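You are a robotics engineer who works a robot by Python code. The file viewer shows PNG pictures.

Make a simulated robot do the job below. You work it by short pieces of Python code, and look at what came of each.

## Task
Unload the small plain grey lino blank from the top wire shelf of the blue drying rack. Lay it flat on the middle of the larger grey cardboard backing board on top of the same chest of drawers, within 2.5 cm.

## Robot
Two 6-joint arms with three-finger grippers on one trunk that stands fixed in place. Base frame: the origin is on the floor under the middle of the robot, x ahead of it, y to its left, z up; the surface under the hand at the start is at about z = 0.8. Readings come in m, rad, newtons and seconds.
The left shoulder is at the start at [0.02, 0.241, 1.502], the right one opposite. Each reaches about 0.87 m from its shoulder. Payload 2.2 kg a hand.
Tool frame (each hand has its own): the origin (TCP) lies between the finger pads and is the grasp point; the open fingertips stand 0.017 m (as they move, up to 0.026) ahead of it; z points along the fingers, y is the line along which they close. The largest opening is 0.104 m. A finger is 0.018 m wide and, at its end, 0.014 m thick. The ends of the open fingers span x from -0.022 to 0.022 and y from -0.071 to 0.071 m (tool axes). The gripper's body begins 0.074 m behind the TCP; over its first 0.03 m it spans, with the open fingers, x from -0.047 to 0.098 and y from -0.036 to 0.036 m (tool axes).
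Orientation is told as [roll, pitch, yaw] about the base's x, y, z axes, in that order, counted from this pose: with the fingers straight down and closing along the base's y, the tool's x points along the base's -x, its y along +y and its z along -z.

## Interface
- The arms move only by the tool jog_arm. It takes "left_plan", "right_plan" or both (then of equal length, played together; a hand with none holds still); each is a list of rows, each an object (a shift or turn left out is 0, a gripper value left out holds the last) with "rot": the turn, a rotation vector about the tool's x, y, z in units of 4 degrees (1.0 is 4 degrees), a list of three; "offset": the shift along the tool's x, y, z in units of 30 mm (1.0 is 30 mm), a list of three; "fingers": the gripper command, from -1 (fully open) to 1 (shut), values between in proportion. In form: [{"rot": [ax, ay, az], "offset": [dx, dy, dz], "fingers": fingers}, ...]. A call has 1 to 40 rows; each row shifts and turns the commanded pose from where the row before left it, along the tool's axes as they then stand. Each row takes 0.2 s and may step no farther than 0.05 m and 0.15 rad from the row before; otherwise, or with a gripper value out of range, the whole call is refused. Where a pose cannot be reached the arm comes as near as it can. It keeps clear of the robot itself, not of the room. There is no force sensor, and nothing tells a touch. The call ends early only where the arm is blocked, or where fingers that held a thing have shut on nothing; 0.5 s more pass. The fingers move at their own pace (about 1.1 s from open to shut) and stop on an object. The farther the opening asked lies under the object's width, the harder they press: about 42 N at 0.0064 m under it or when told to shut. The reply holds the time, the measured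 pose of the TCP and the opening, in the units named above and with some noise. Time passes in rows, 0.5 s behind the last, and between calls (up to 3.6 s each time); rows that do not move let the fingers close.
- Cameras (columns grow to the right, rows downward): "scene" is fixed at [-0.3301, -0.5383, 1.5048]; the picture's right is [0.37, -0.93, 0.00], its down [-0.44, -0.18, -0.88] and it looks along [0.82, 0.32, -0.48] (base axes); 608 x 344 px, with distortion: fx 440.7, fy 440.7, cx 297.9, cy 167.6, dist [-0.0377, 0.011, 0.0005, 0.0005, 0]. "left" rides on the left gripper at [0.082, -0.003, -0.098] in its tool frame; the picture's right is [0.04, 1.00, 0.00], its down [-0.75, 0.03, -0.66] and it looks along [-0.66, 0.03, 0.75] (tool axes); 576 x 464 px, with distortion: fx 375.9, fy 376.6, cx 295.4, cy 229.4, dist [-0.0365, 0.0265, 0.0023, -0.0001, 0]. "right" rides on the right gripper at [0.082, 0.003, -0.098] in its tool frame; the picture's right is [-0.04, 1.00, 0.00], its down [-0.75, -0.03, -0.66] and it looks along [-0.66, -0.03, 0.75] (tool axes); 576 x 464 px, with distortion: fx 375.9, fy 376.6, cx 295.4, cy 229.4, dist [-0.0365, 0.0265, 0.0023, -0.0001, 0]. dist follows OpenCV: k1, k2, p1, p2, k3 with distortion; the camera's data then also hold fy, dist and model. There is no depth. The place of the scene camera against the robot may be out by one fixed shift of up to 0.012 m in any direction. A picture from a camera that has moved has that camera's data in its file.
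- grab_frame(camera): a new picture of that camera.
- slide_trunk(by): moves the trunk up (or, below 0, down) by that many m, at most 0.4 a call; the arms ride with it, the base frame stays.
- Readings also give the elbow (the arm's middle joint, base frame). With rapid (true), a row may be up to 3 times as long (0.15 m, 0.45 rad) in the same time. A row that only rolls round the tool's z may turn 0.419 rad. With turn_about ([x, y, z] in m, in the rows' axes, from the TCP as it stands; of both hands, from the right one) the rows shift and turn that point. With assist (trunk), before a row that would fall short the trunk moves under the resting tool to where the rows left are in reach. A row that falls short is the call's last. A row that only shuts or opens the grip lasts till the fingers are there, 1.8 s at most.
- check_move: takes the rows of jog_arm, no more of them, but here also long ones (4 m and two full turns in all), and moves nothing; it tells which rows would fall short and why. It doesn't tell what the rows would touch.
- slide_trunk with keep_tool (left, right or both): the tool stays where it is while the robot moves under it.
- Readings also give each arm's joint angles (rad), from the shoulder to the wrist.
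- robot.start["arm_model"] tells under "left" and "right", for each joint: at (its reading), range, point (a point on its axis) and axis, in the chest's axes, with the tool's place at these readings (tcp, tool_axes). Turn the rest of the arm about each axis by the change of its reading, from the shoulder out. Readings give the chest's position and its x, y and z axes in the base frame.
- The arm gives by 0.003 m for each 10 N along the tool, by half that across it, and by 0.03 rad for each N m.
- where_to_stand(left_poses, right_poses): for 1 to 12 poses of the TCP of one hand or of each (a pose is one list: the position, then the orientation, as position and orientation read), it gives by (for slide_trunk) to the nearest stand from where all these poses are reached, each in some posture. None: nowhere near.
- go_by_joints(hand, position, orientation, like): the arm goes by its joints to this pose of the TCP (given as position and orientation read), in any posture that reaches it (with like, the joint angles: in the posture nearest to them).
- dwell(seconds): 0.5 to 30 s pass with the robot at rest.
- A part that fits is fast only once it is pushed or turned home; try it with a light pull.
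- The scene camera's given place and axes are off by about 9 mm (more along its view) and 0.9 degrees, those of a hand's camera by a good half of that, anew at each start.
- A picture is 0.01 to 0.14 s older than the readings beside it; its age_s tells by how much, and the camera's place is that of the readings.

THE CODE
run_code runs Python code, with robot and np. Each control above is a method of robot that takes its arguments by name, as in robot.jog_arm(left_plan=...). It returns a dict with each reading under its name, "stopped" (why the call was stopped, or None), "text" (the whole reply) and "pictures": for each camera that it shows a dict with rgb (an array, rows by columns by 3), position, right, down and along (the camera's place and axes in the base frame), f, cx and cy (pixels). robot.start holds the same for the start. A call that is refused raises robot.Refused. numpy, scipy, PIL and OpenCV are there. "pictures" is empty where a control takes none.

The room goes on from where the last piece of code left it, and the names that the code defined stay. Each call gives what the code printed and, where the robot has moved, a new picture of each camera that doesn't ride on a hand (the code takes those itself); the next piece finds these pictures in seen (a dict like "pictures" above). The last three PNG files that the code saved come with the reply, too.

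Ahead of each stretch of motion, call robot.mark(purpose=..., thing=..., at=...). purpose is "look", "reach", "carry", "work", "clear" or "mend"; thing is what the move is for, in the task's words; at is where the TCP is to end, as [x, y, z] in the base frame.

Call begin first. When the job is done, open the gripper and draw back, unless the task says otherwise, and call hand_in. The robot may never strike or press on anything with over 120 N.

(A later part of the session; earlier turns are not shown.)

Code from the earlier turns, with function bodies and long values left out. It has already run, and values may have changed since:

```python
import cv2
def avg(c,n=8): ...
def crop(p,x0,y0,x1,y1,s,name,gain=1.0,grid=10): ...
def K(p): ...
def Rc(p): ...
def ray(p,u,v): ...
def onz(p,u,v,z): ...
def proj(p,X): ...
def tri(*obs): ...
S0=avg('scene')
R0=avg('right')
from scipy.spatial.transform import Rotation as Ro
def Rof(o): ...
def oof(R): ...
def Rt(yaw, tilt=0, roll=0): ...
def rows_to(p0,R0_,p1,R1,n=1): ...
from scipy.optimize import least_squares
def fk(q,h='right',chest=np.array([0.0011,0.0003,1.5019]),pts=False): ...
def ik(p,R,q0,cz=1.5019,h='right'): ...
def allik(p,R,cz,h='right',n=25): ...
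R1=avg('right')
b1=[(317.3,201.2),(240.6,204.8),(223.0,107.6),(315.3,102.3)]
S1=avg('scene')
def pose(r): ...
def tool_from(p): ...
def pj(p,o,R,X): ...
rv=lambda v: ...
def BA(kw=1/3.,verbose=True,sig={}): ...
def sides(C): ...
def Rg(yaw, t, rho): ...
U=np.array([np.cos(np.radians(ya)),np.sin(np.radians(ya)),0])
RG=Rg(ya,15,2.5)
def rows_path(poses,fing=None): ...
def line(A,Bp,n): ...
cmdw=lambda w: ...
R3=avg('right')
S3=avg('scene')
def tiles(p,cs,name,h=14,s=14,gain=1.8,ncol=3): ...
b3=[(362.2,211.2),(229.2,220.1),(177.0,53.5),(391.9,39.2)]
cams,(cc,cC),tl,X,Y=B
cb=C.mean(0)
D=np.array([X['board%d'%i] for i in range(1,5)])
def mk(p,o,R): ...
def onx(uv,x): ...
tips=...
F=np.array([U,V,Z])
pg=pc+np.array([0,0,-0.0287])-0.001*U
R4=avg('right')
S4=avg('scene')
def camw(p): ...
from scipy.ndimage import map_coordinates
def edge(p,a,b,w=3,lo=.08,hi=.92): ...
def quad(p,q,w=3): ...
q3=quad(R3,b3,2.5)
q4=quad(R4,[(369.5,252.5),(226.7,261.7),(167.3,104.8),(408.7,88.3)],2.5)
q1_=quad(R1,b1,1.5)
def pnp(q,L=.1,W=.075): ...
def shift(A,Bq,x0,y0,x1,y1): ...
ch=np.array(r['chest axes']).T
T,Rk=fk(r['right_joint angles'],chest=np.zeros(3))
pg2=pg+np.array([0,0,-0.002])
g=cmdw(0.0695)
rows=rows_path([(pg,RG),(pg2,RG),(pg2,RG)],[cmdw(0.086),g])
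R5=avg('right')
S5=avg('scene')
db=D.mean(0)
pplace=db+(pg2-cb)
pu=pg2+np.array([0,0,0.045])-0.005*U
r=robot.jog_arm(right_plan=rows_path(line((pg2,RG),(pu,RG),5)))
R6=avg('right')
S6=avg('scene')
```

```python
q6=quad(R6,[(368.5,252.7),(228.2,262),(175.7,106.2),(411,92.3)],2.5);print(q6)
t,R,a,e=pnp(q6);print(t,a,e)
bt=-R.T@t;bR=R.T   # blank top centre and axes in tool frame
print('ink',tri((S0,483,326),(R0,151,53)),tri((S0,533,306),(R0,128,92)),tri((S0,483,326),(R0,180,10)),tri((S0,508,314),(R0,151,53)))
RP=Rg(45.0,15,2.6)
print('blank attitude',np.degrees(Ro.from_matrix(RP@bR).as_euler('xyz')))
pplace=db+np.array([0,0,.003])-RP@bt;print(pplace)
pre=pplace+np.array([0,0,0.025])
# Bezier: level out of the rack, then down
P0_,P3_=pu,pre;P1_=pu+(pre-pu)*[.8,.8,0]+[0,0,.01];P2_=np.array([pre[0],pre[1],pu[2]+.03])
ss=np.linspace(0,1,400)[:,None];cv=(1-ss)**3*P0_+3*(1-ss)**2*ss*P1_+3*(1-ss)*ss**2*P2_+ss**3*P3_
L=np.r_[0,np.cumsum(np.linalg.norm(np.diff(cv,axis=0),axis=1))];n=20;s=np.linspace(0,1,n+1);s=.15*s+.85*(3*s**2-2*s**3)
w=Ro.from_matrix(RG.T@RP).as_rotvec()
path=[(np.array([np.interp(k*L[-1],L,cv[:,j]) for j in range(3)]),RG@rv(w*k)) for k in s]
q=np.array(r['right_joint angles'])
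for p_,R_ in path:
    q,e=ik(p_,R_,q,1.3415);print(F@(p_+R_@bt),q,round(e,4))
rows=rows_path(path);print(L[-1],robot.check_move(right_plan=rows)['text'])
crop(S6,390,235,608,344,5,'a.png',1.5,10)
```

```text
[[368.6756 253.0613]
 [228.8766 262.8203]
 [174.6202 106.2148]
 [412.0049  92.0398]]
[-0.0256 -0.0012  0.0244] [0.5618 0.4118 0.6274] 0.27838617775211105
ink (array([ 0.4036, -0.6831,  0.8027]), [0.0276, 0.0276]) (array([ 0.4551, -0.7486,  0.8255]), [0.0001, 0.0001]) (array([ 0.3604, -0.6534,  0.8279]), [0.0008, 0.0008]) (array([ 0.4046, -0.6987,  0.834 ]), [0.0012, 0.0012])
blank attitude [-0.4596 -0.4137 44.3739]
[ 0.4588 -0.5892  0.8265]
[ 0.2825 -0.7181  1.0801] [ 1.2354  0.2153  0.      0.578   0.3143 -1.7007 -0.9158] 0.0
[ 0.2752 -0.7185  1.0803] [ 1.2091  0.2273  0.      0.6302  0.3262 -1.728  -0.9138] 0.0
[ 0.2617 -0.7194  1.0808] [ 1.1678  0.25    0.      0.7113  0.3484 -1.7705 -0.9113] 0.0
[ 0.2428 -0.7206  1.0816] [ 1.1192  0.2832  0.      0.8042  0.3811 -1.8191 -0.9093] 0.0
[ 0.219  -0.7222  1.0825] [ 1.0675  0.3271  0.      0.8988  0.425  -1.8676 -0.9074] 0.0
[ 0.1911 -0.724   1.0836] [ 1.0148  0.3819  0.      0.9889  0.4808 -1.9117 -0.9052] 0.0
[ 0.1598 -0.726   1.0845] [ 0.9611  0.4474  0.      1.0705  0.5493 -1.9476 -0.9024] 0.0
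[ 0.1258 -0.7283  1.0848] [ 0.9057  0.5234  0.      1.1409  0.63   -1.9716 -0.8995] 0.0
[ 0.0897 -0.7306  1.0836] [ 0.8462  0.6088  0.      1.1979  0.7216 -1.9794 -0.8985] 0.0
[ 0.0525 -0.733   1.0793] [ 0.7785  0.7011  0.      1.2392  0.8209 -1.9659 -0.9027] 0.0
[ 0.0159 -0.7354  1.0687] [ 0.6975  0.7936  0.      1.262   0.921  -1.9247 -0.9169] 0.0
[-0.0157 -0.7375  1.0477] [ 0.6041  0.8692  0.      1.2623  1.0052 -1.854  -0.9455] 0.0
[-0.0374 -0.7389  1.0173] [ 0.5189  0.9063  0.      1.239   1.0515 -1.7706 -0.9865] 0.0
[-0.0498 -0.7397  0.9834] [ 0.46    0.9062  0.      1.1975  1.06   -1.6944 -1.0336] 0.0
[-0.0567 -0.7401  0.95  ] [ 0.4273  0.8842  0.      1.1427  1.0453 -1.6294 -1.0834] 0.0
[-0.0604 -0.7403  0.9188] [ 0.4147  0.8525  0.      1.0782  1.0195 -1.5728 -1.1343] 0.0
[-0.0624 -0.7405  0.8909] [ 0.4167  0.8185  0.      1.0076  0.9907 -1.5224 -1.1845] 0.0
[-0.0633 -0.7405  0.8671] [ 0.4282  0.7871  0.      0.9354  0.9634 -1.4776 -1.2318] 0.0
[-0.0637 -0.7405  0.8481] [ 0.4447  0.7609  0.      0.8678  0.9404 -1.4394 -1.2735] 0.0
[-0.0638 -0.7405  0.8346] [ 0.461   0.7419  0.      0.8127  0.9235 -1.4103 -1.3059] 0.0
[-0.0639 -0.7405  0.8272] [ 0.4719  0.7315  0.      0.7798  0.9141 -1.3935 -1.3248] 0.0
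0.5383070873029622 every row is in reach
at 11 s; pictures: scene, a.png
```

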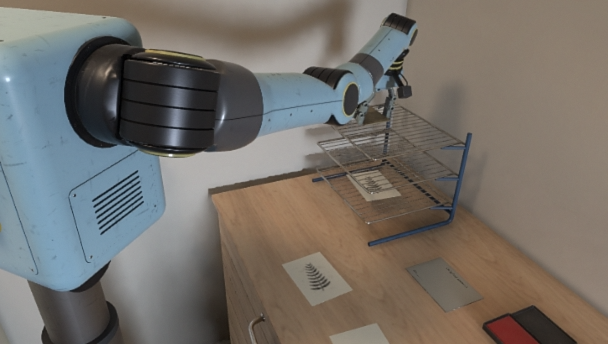

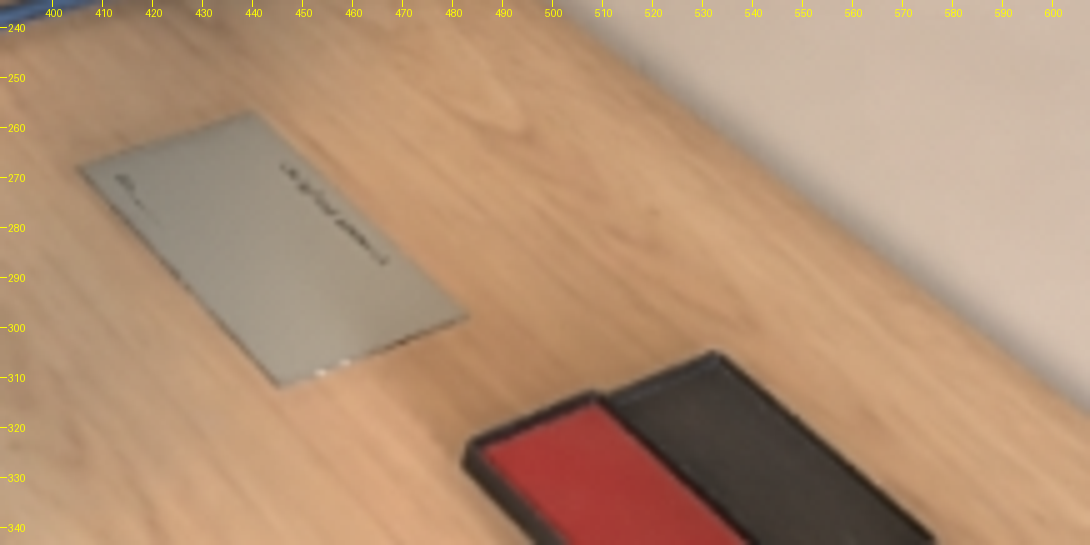

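```python
RP=Ro.from_euler('z',45,degrees=True).as_matrix()@bR.T
pplace=db+np.array([0,0,.003])-RP@bt
w=Ro.from_matrix(RG.T@RP).as_rotvec()
path=[(p_,RG@rv(w*k)) for (p_,_),k in zip(path,s)]
rows=rows_path(path);t_=robot.check_move(right_plan=rows)['text'];assert 'every row' in t_,t_
robot.mark(purpose='carry',thing='grey lino blank',at=pplace.tolist())
r=robot.jog_arm(right_plan=rows);print(r['text'],pre,oof(RP),pplace)
R7=avg('right');S7=avg('scene')
crop(R7,80,0,520,330,3,'a.png',1.8,20)
crop(S7,390,215,510,325,8,'b.png',1.4,10)
print(proj(camw(R7),D))
```

```text
time_s: 15.1
left_position: [0.3875, 0.2408, 0.8605]
left_orientation: [0.0, 0.0, 0.001]
left_width: 0.104
left_joint angles: [0.08, 0.0, 0.0, 1.829, -0.002, -1.897, 0.0]
left_elbow: [0.0782, 0.2411, 1.0026]
right_position: [0.4603, -0.5894, 0.8498]
right_orientation: [0.054, -0.253, 0.78]
right_width: 0.0712
right_joint angles: [0.487, 0.73, 0.0, 0.782, 0.904, -1.407, -1.326]
right_elbow: [0.1654, -0.4704, 1.1275]
right joints allow a turn about the tool's z of: [4.189, -1.571]
trunk travel left (down, up): [-0.533, 0.208]
chest position: [0.0034, -0.0005, 1.3415]
chest axes: [[0.9999, 0.0, -0.013], [0.0, 1.0, 0.0002], [0.013, -0.0002, 0.9999]] [ 0.4588 -0.5892  0.8515] [ 0.0553 -0.2543  0.7821] [ 0.4593 -0.5894  0.8266]
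[[380.2432 230.6142]
 [212.5895 242.4784]
 [110.7621 -19.3048]
 [455.9269 -41.4484]]
at 15 s; pictures: scene, a.png, b.png
```

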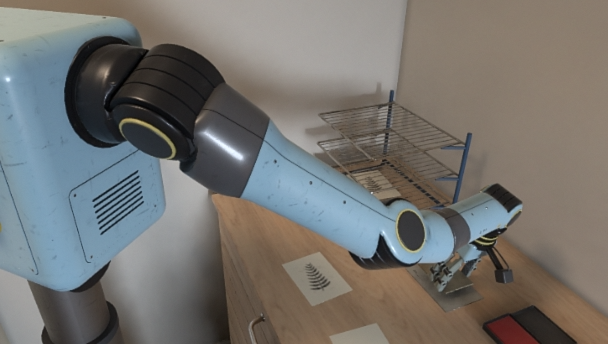

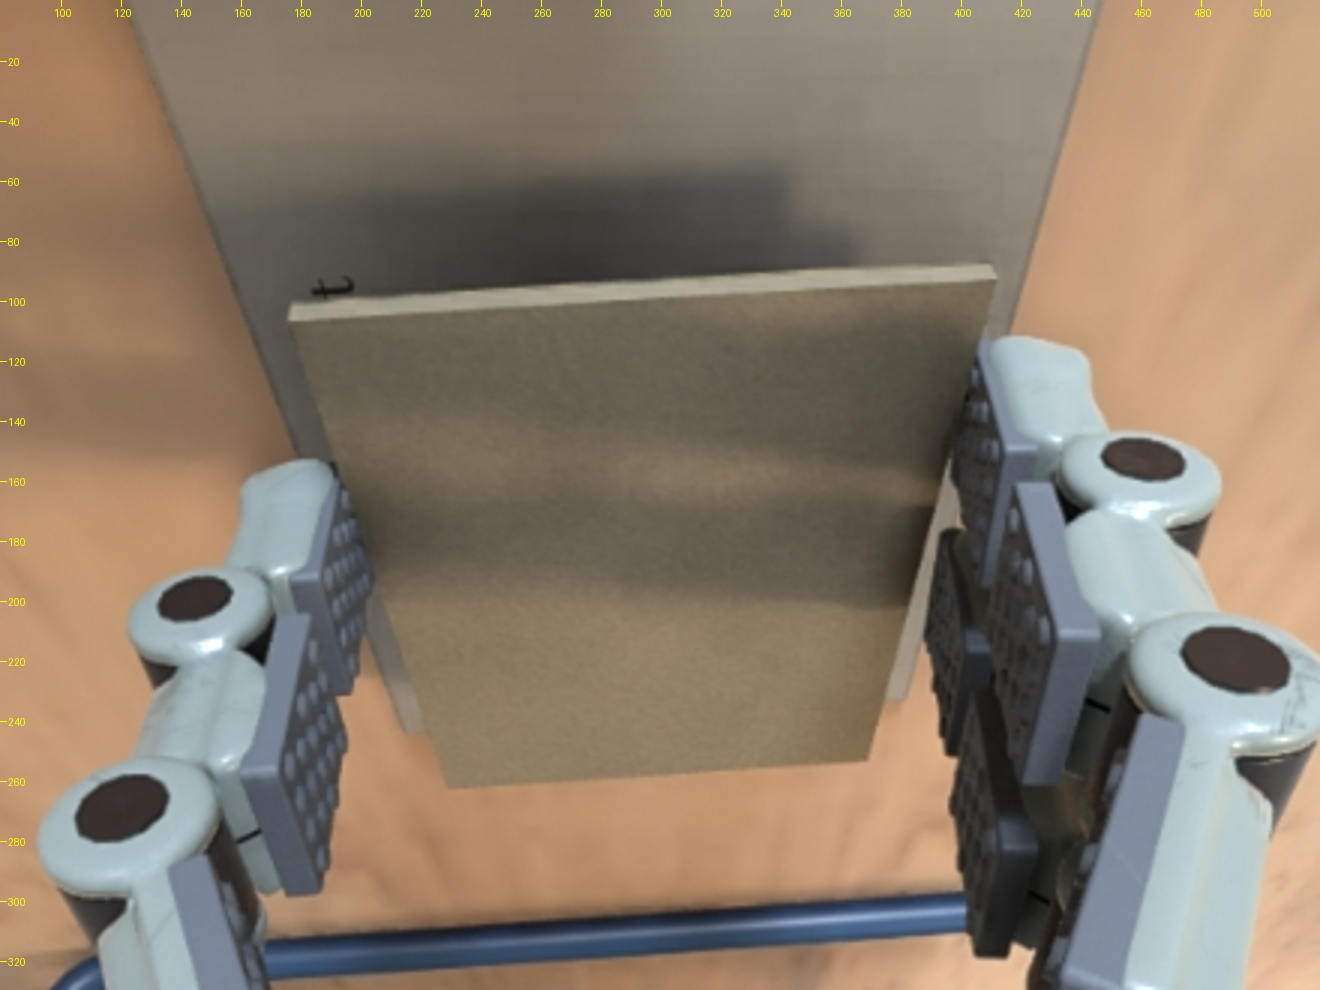

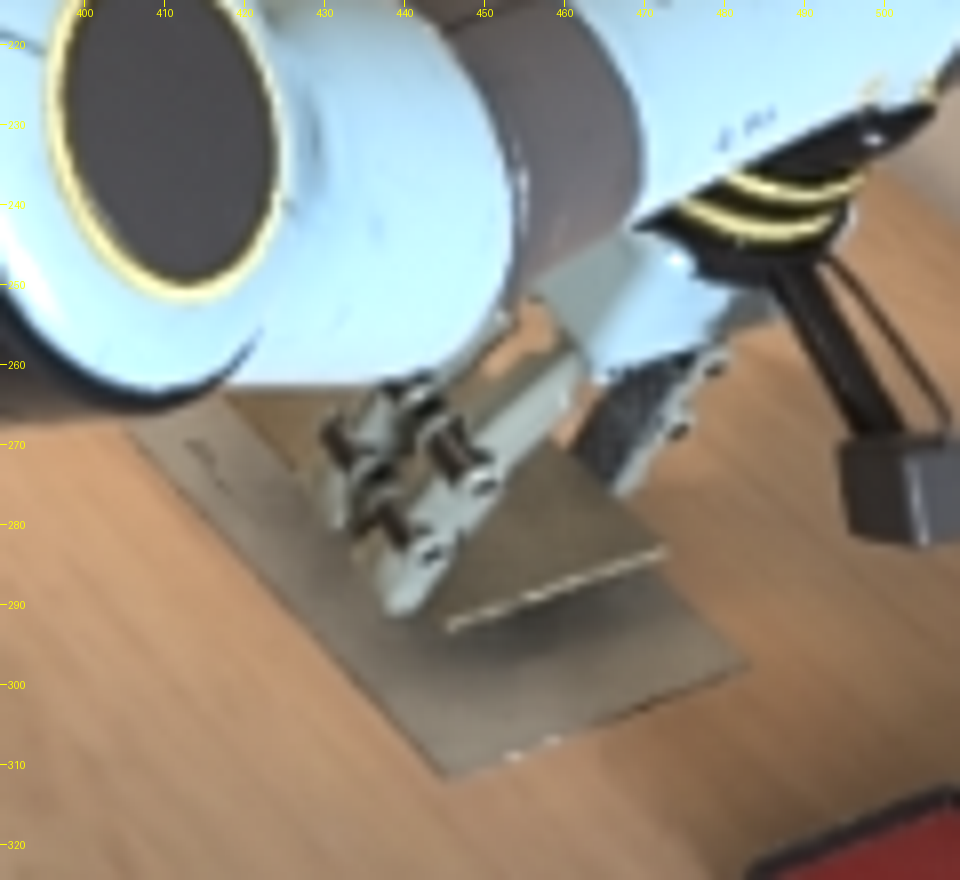

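```python
lL=edge(R7,(124,2),(178,148),3);lR=edge(R7,(446,2),(416,108),3)
eL=[lL[2:]+lL[:2]*k for k in (-60,60)];eR=[lR[2:]+lR[:2]*k for k in (-45,45)]
W7=camw(R7);t7,R7_=tool_from(R7);bc=t7+R7_@bt;print('blank top centre',F@bc,'board',F@db)
for z in (0.797,0.799,0.801,0.803):
    a=np.array([F@onz(W7,*map(float,uv),z) for uv in eL+eR+[(213.5,244.3),(381.5,232.5)]])
    print(z,'width',a[2:4,1].mean()-a[:2,1].mean(),a[5,1]-a[4,1],'centre v',a[:4,1].mean(),'centre u',a[4:,0].mean()-.074)
SC=mk(S0,*cams['S'])
print(proj(SC,[t7+R7_@(bt+bR@[-.05,y,-.0015]) for y in (.0375,-.0375)]))
```

```text
blank top centre [-0.0619 -0.7404  0.8272] board [-0.0639 -0.7405  0.7992]
0.797 width 0.10692680429474233 0.10775054183689026 centre v -0.7397888122943043 centre u -0.05824546192085296
0.799 width 0.1052840285835912 0.10609511058968768 centre v -0.7398632257929445 centre u -0.06134479584595316
0.801 width 0.10364125287244008 0.1044396793424851 centre v -0.739937639291585 centre u -0.06444412977105338
0.803 width 0.10199847716128896 0.10278424809528286 centre v -0.7400120527902253 centre u -0.06754346369615356
[[444.962  292.2721]
 [472.4532 282.6416]]
at 15 s; pictures: none, as the robot has not moved
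```

```python
pd=pre+np.array([0,0,-0.0247])
robot.mark(purpose='carry',thing='grey lino blank',at=pd.tolist())
r=robot.jog_arm(right_plan=rows_path(line((pre,RP),(pd,RP),4)));print(r['text'],pd)
R8=avg('right');S8=avg('scene')
W8=camw(R8);t8,R8_=tool_from(R8);print(t8,F@(t8+R8_@bt))
crop(R8,80,0,520,330,3,'a.png',1.8,20)
crop(S8,390,215,510,325,8,'b.png',1.4,10)
```

```text
time_s: 16.2
left_position: [0.3872, 0.2411, 0.8606]
left_orientation: [0.0, 0.0, 0.001]
left_width: 0.104
left_joint angles: [0.08, -0.002, 0.0, 1.829, -0.002, -1.895, 0.0]
left_elbow: [0.0782, 0.2411, 1.0026]
right_position: [0.4595, -0.5887, 0.8292]
right_orientation: [0.054, -0.253, 0.778]
right_width: 0.0712
right_joint angles: [0.532, 0.698, 0.0, 0.658, 0.874, -1.347, -1.393]
right_elbow: [0.181, -0.4635, 1.1263]
right joints allow a turn about the tool's z of: [4.363, -1.571]
trunk travel left (down, up): [-0.533, 0.208]
chest position: [0.0031, -0.0003, 1.3419]
chest axes: [[0.9999, -0.0002, -0.0125], [0.0001, 1.0, -0.0002], [0.0125, 0.0002, 0.9999]] [ 0.4588 -0.5892  0.8268]
[ 0.4597 -0.5886  0.8292] [-0.0631 -0.7403  0.8048]
at 16 s; pictures: scene, a.png, b.png
```

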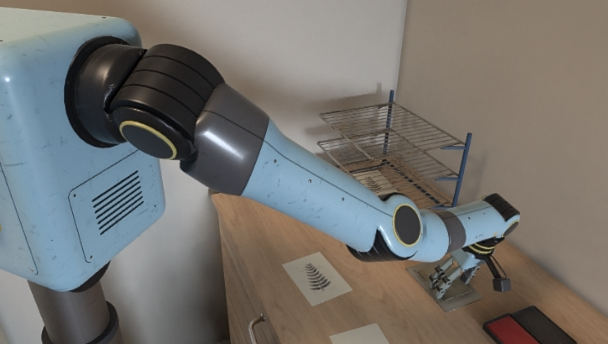

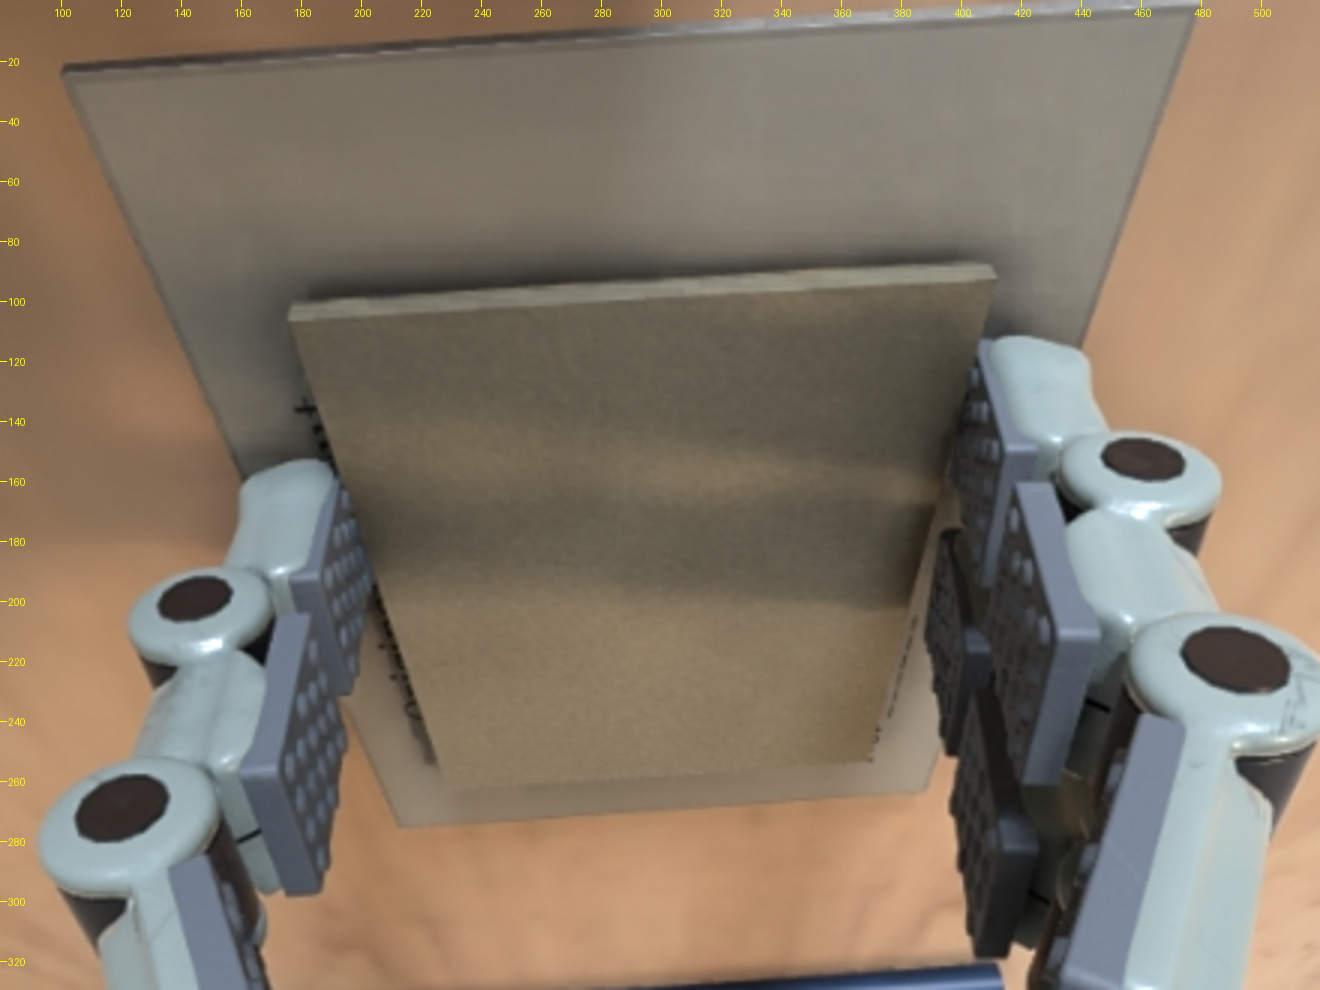

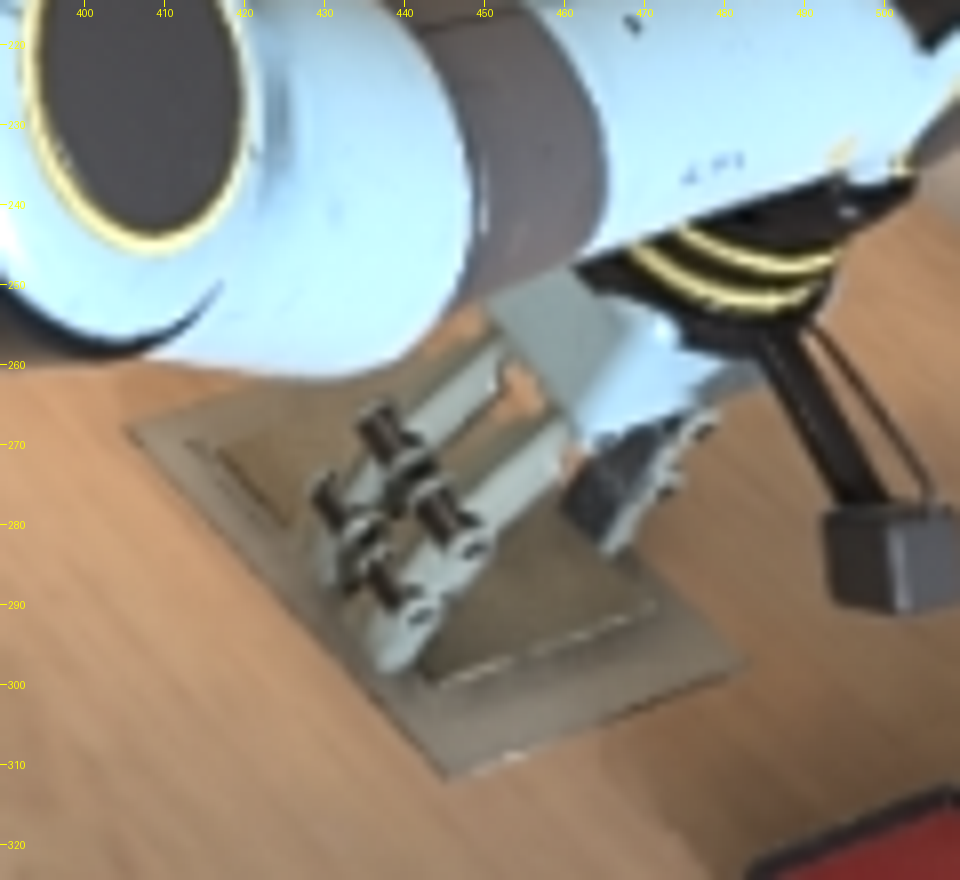

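```python
qb=[(387.8,263.5),(212.3,275.3),(100,24.5),(477.3,2.5)]
t,R,a,e=pnp(qb,.148,.105);print(t,a,e)
print('blank top centre rel board',t+R@bt,[ (t+R@(bt+bR@[x,y,-.003]))[2].round(4) for x in (-.05,.05) for y in (-.0375,.0375)])
```

```text
[-0.0265 -0.0011  0.0315] [0.1222 0.7645 0.2626] 0.3755830505344875
blank top centre rel board [-0.0011 -0.0002  0.0069] [np.float64(0.0045), np.float64(0.004), np.float64(0.0039), np.float64(0.0034)]
at 16 s; pictures: none, as the robot has not moved
```

```python
pe=pd+np.array([0,0,0.0018]);pr=pe+np.array([0,0,0.13])-0.06*U
robot.mark(purpose='clear',thing='grey lino blank',at=pr.tolist())
rows=rows_path([(pd,RP),(pe,RP),(pe,RP)],[g,cmdw(0.086)])+rows_path(line((pe,RP),(pr,RP),7),[cmdw(0.09),-1,-1,-1,-1,-1,-1])
t_=robot.check_move(right_plan=rows)['text'];assert 'every row' in t_,t_
r=robot.jog_arm(right_plan=rows);print(r['text'])
R9=avg('right');S9=avg('scene')
crop(R9,0,0,576,464,2,'a.png',1.6,20)
crop(R9,190,0,400,210,6,'b.png',1.8,10)
crop(S9,260,70,608,344,4,'c.png',1.3,20)
print('rack',shift(S1,S9,360,152,385,168),shift(S1,S9,460,126,478,150),'print',shift(S1,S9,290,262,345,305))
```

```text
time_s: 18.6
left_position: [0.3873, 0.2409, 0.8606]
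left_orientation: [0.0, 0.0, 0.001]
left_width: 0.104
left_joint angles: [0.08, 0.0, 0.0, 1.827, 0.0, -1.897, 0.0]
left_elbow: [0.0782, 0.2411, 1.0026]
right_position: [0.4179, -0.6312, 0.9587]
right_orientation: [0.056, -0.249, 0.778]
right_width: 0.1035
right_joint angles: [0.298, 1.011, 0.0, 1.101, 1.203, -1.546, -1.18]
right_elbow: [0.1026, -0.5301, 1.1738]
right joints allow a turn about the tool's z of: [4.189, -1.745]
trunk travel left (down, up): [-0.533, 0.208]
chest position: [0.0033, -0.0008, 1.3419]
chest axes: [[0.9999, 0.0001, -0.0127], [-0.0001, 1.0, 0.0001], [0.0127, -0.0001, 0.9999]]
rack [ 0.0223 -0.1015] [0.2194 0.0773] print [ 0.0406 -0.0119]
at 19 s; pictures: scene, a.png, b.png, c.png
```

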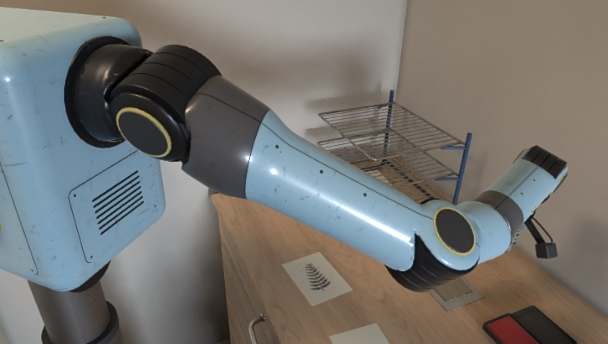

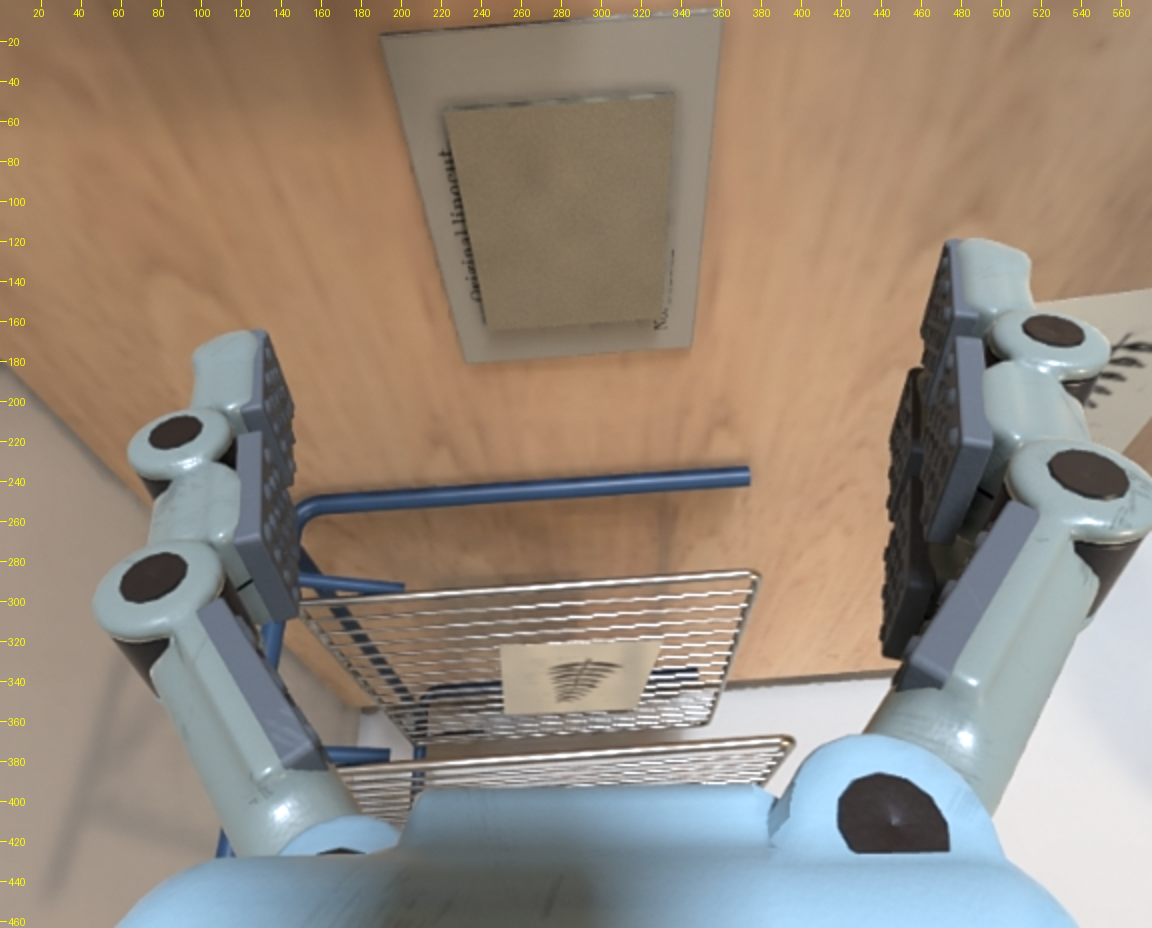

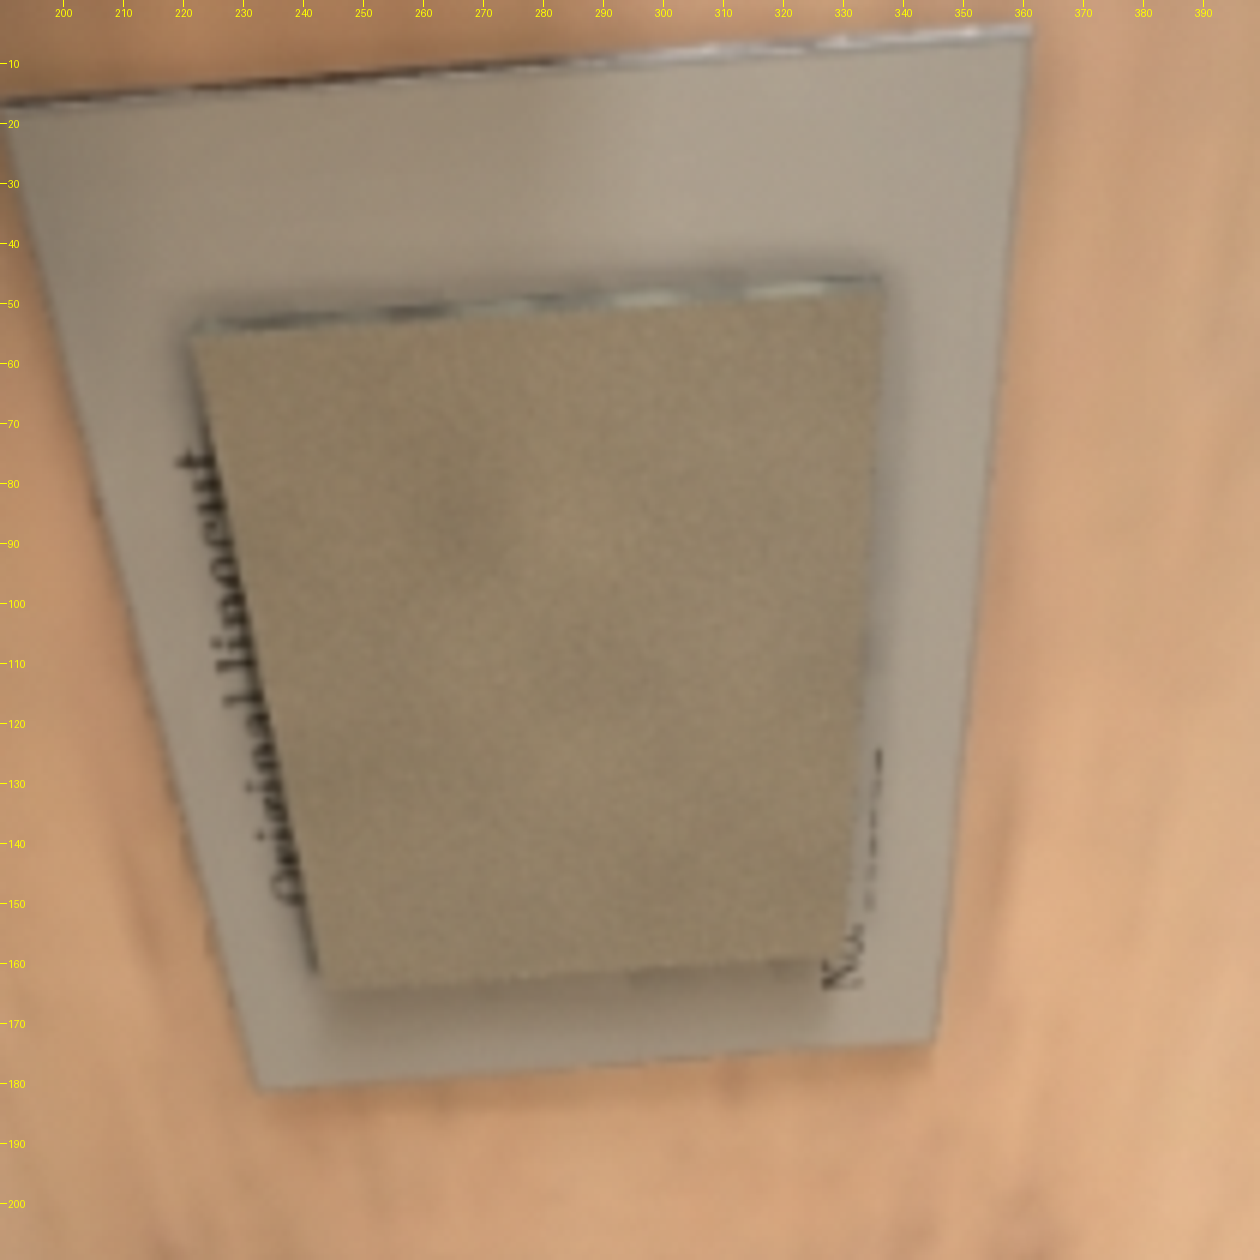

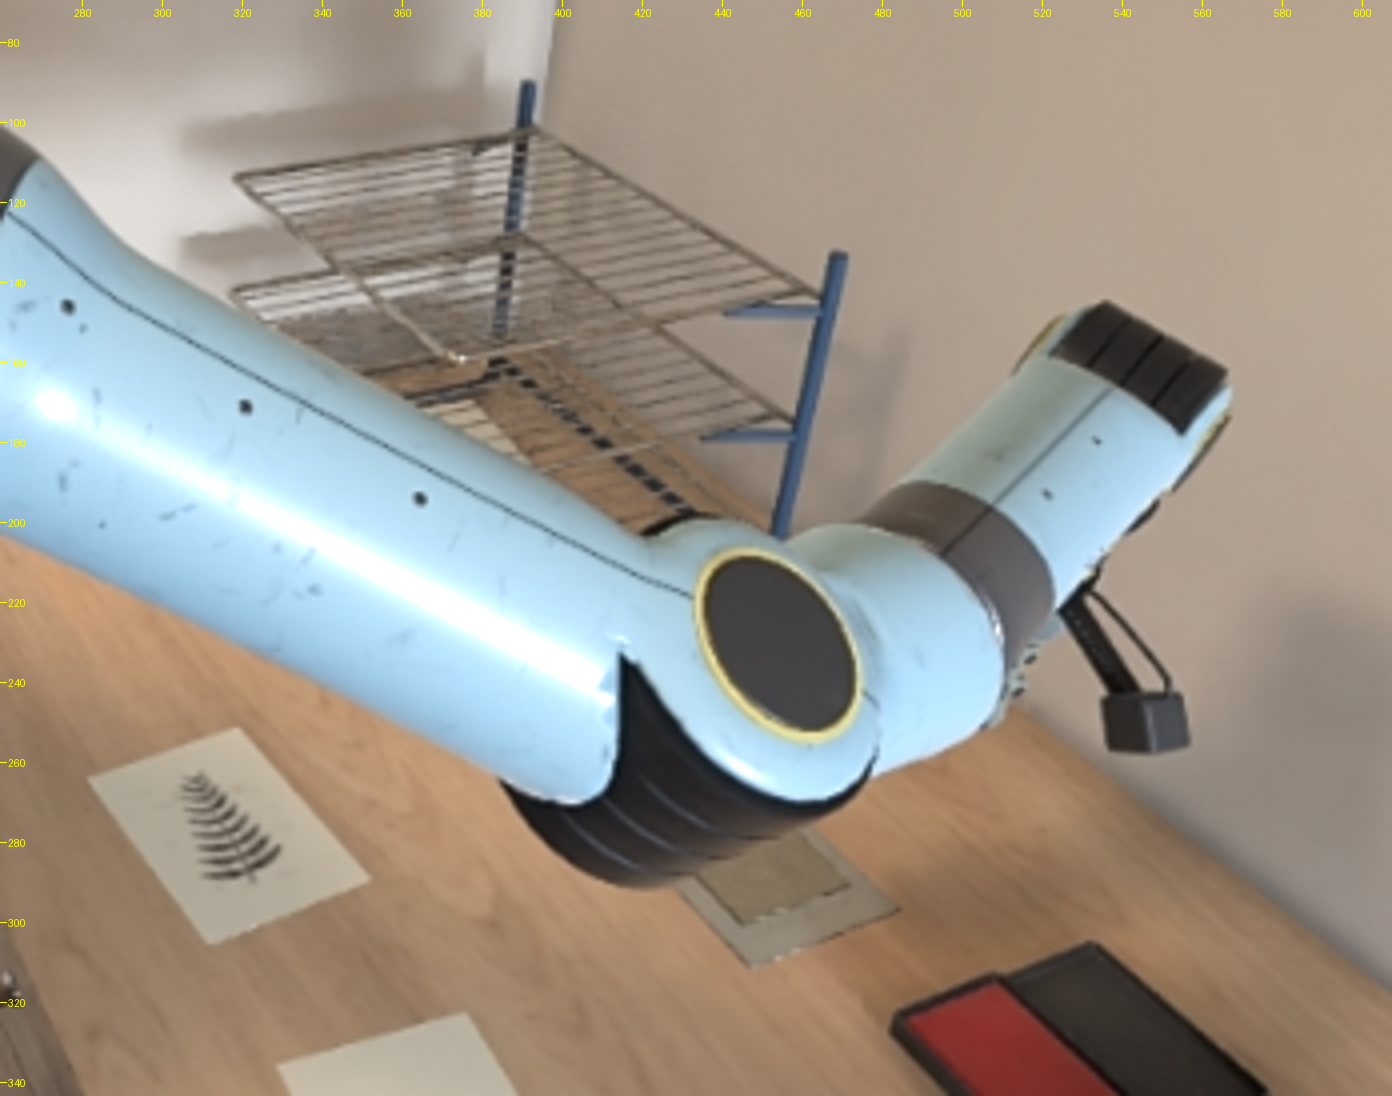

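```python
W9=camw(R9)
a=np.array([onz(W9,*uv,.799) for uv in [(345.3,173),(232,181.8),(189.5,17.5),(361.7,5.5)]])
b=np.array([onz(W9,*uv,.802) for uv in [(330,158.5),(243,164.8),(221,55.5),(336.7,48.3)]])
print(a.mean(0),b.mean(0),np.linalg.norm((a.mean(0)-b.mean(0))[:2]),sides(a),sides(b))
```

```text
[ 0.4785 -0.5698  0.799 ] [ 0.479  -0.5699  0.802 ] 0.00047511795475372324 (array([0.1053, 0.1493, 0.1045, 0.1486]), array([ -44.0385, -134.4418,  135.5749,   45.8683])) (array([0.0759, 0.1014, 0.0757, 0.1007]), array([ -44.4561, -134.8359,  135.072 ,   45.315 ]))
at 19 s; pictures: none, as the robot has not moved
```

Request:
hand_in()

```text
Handed in.
```

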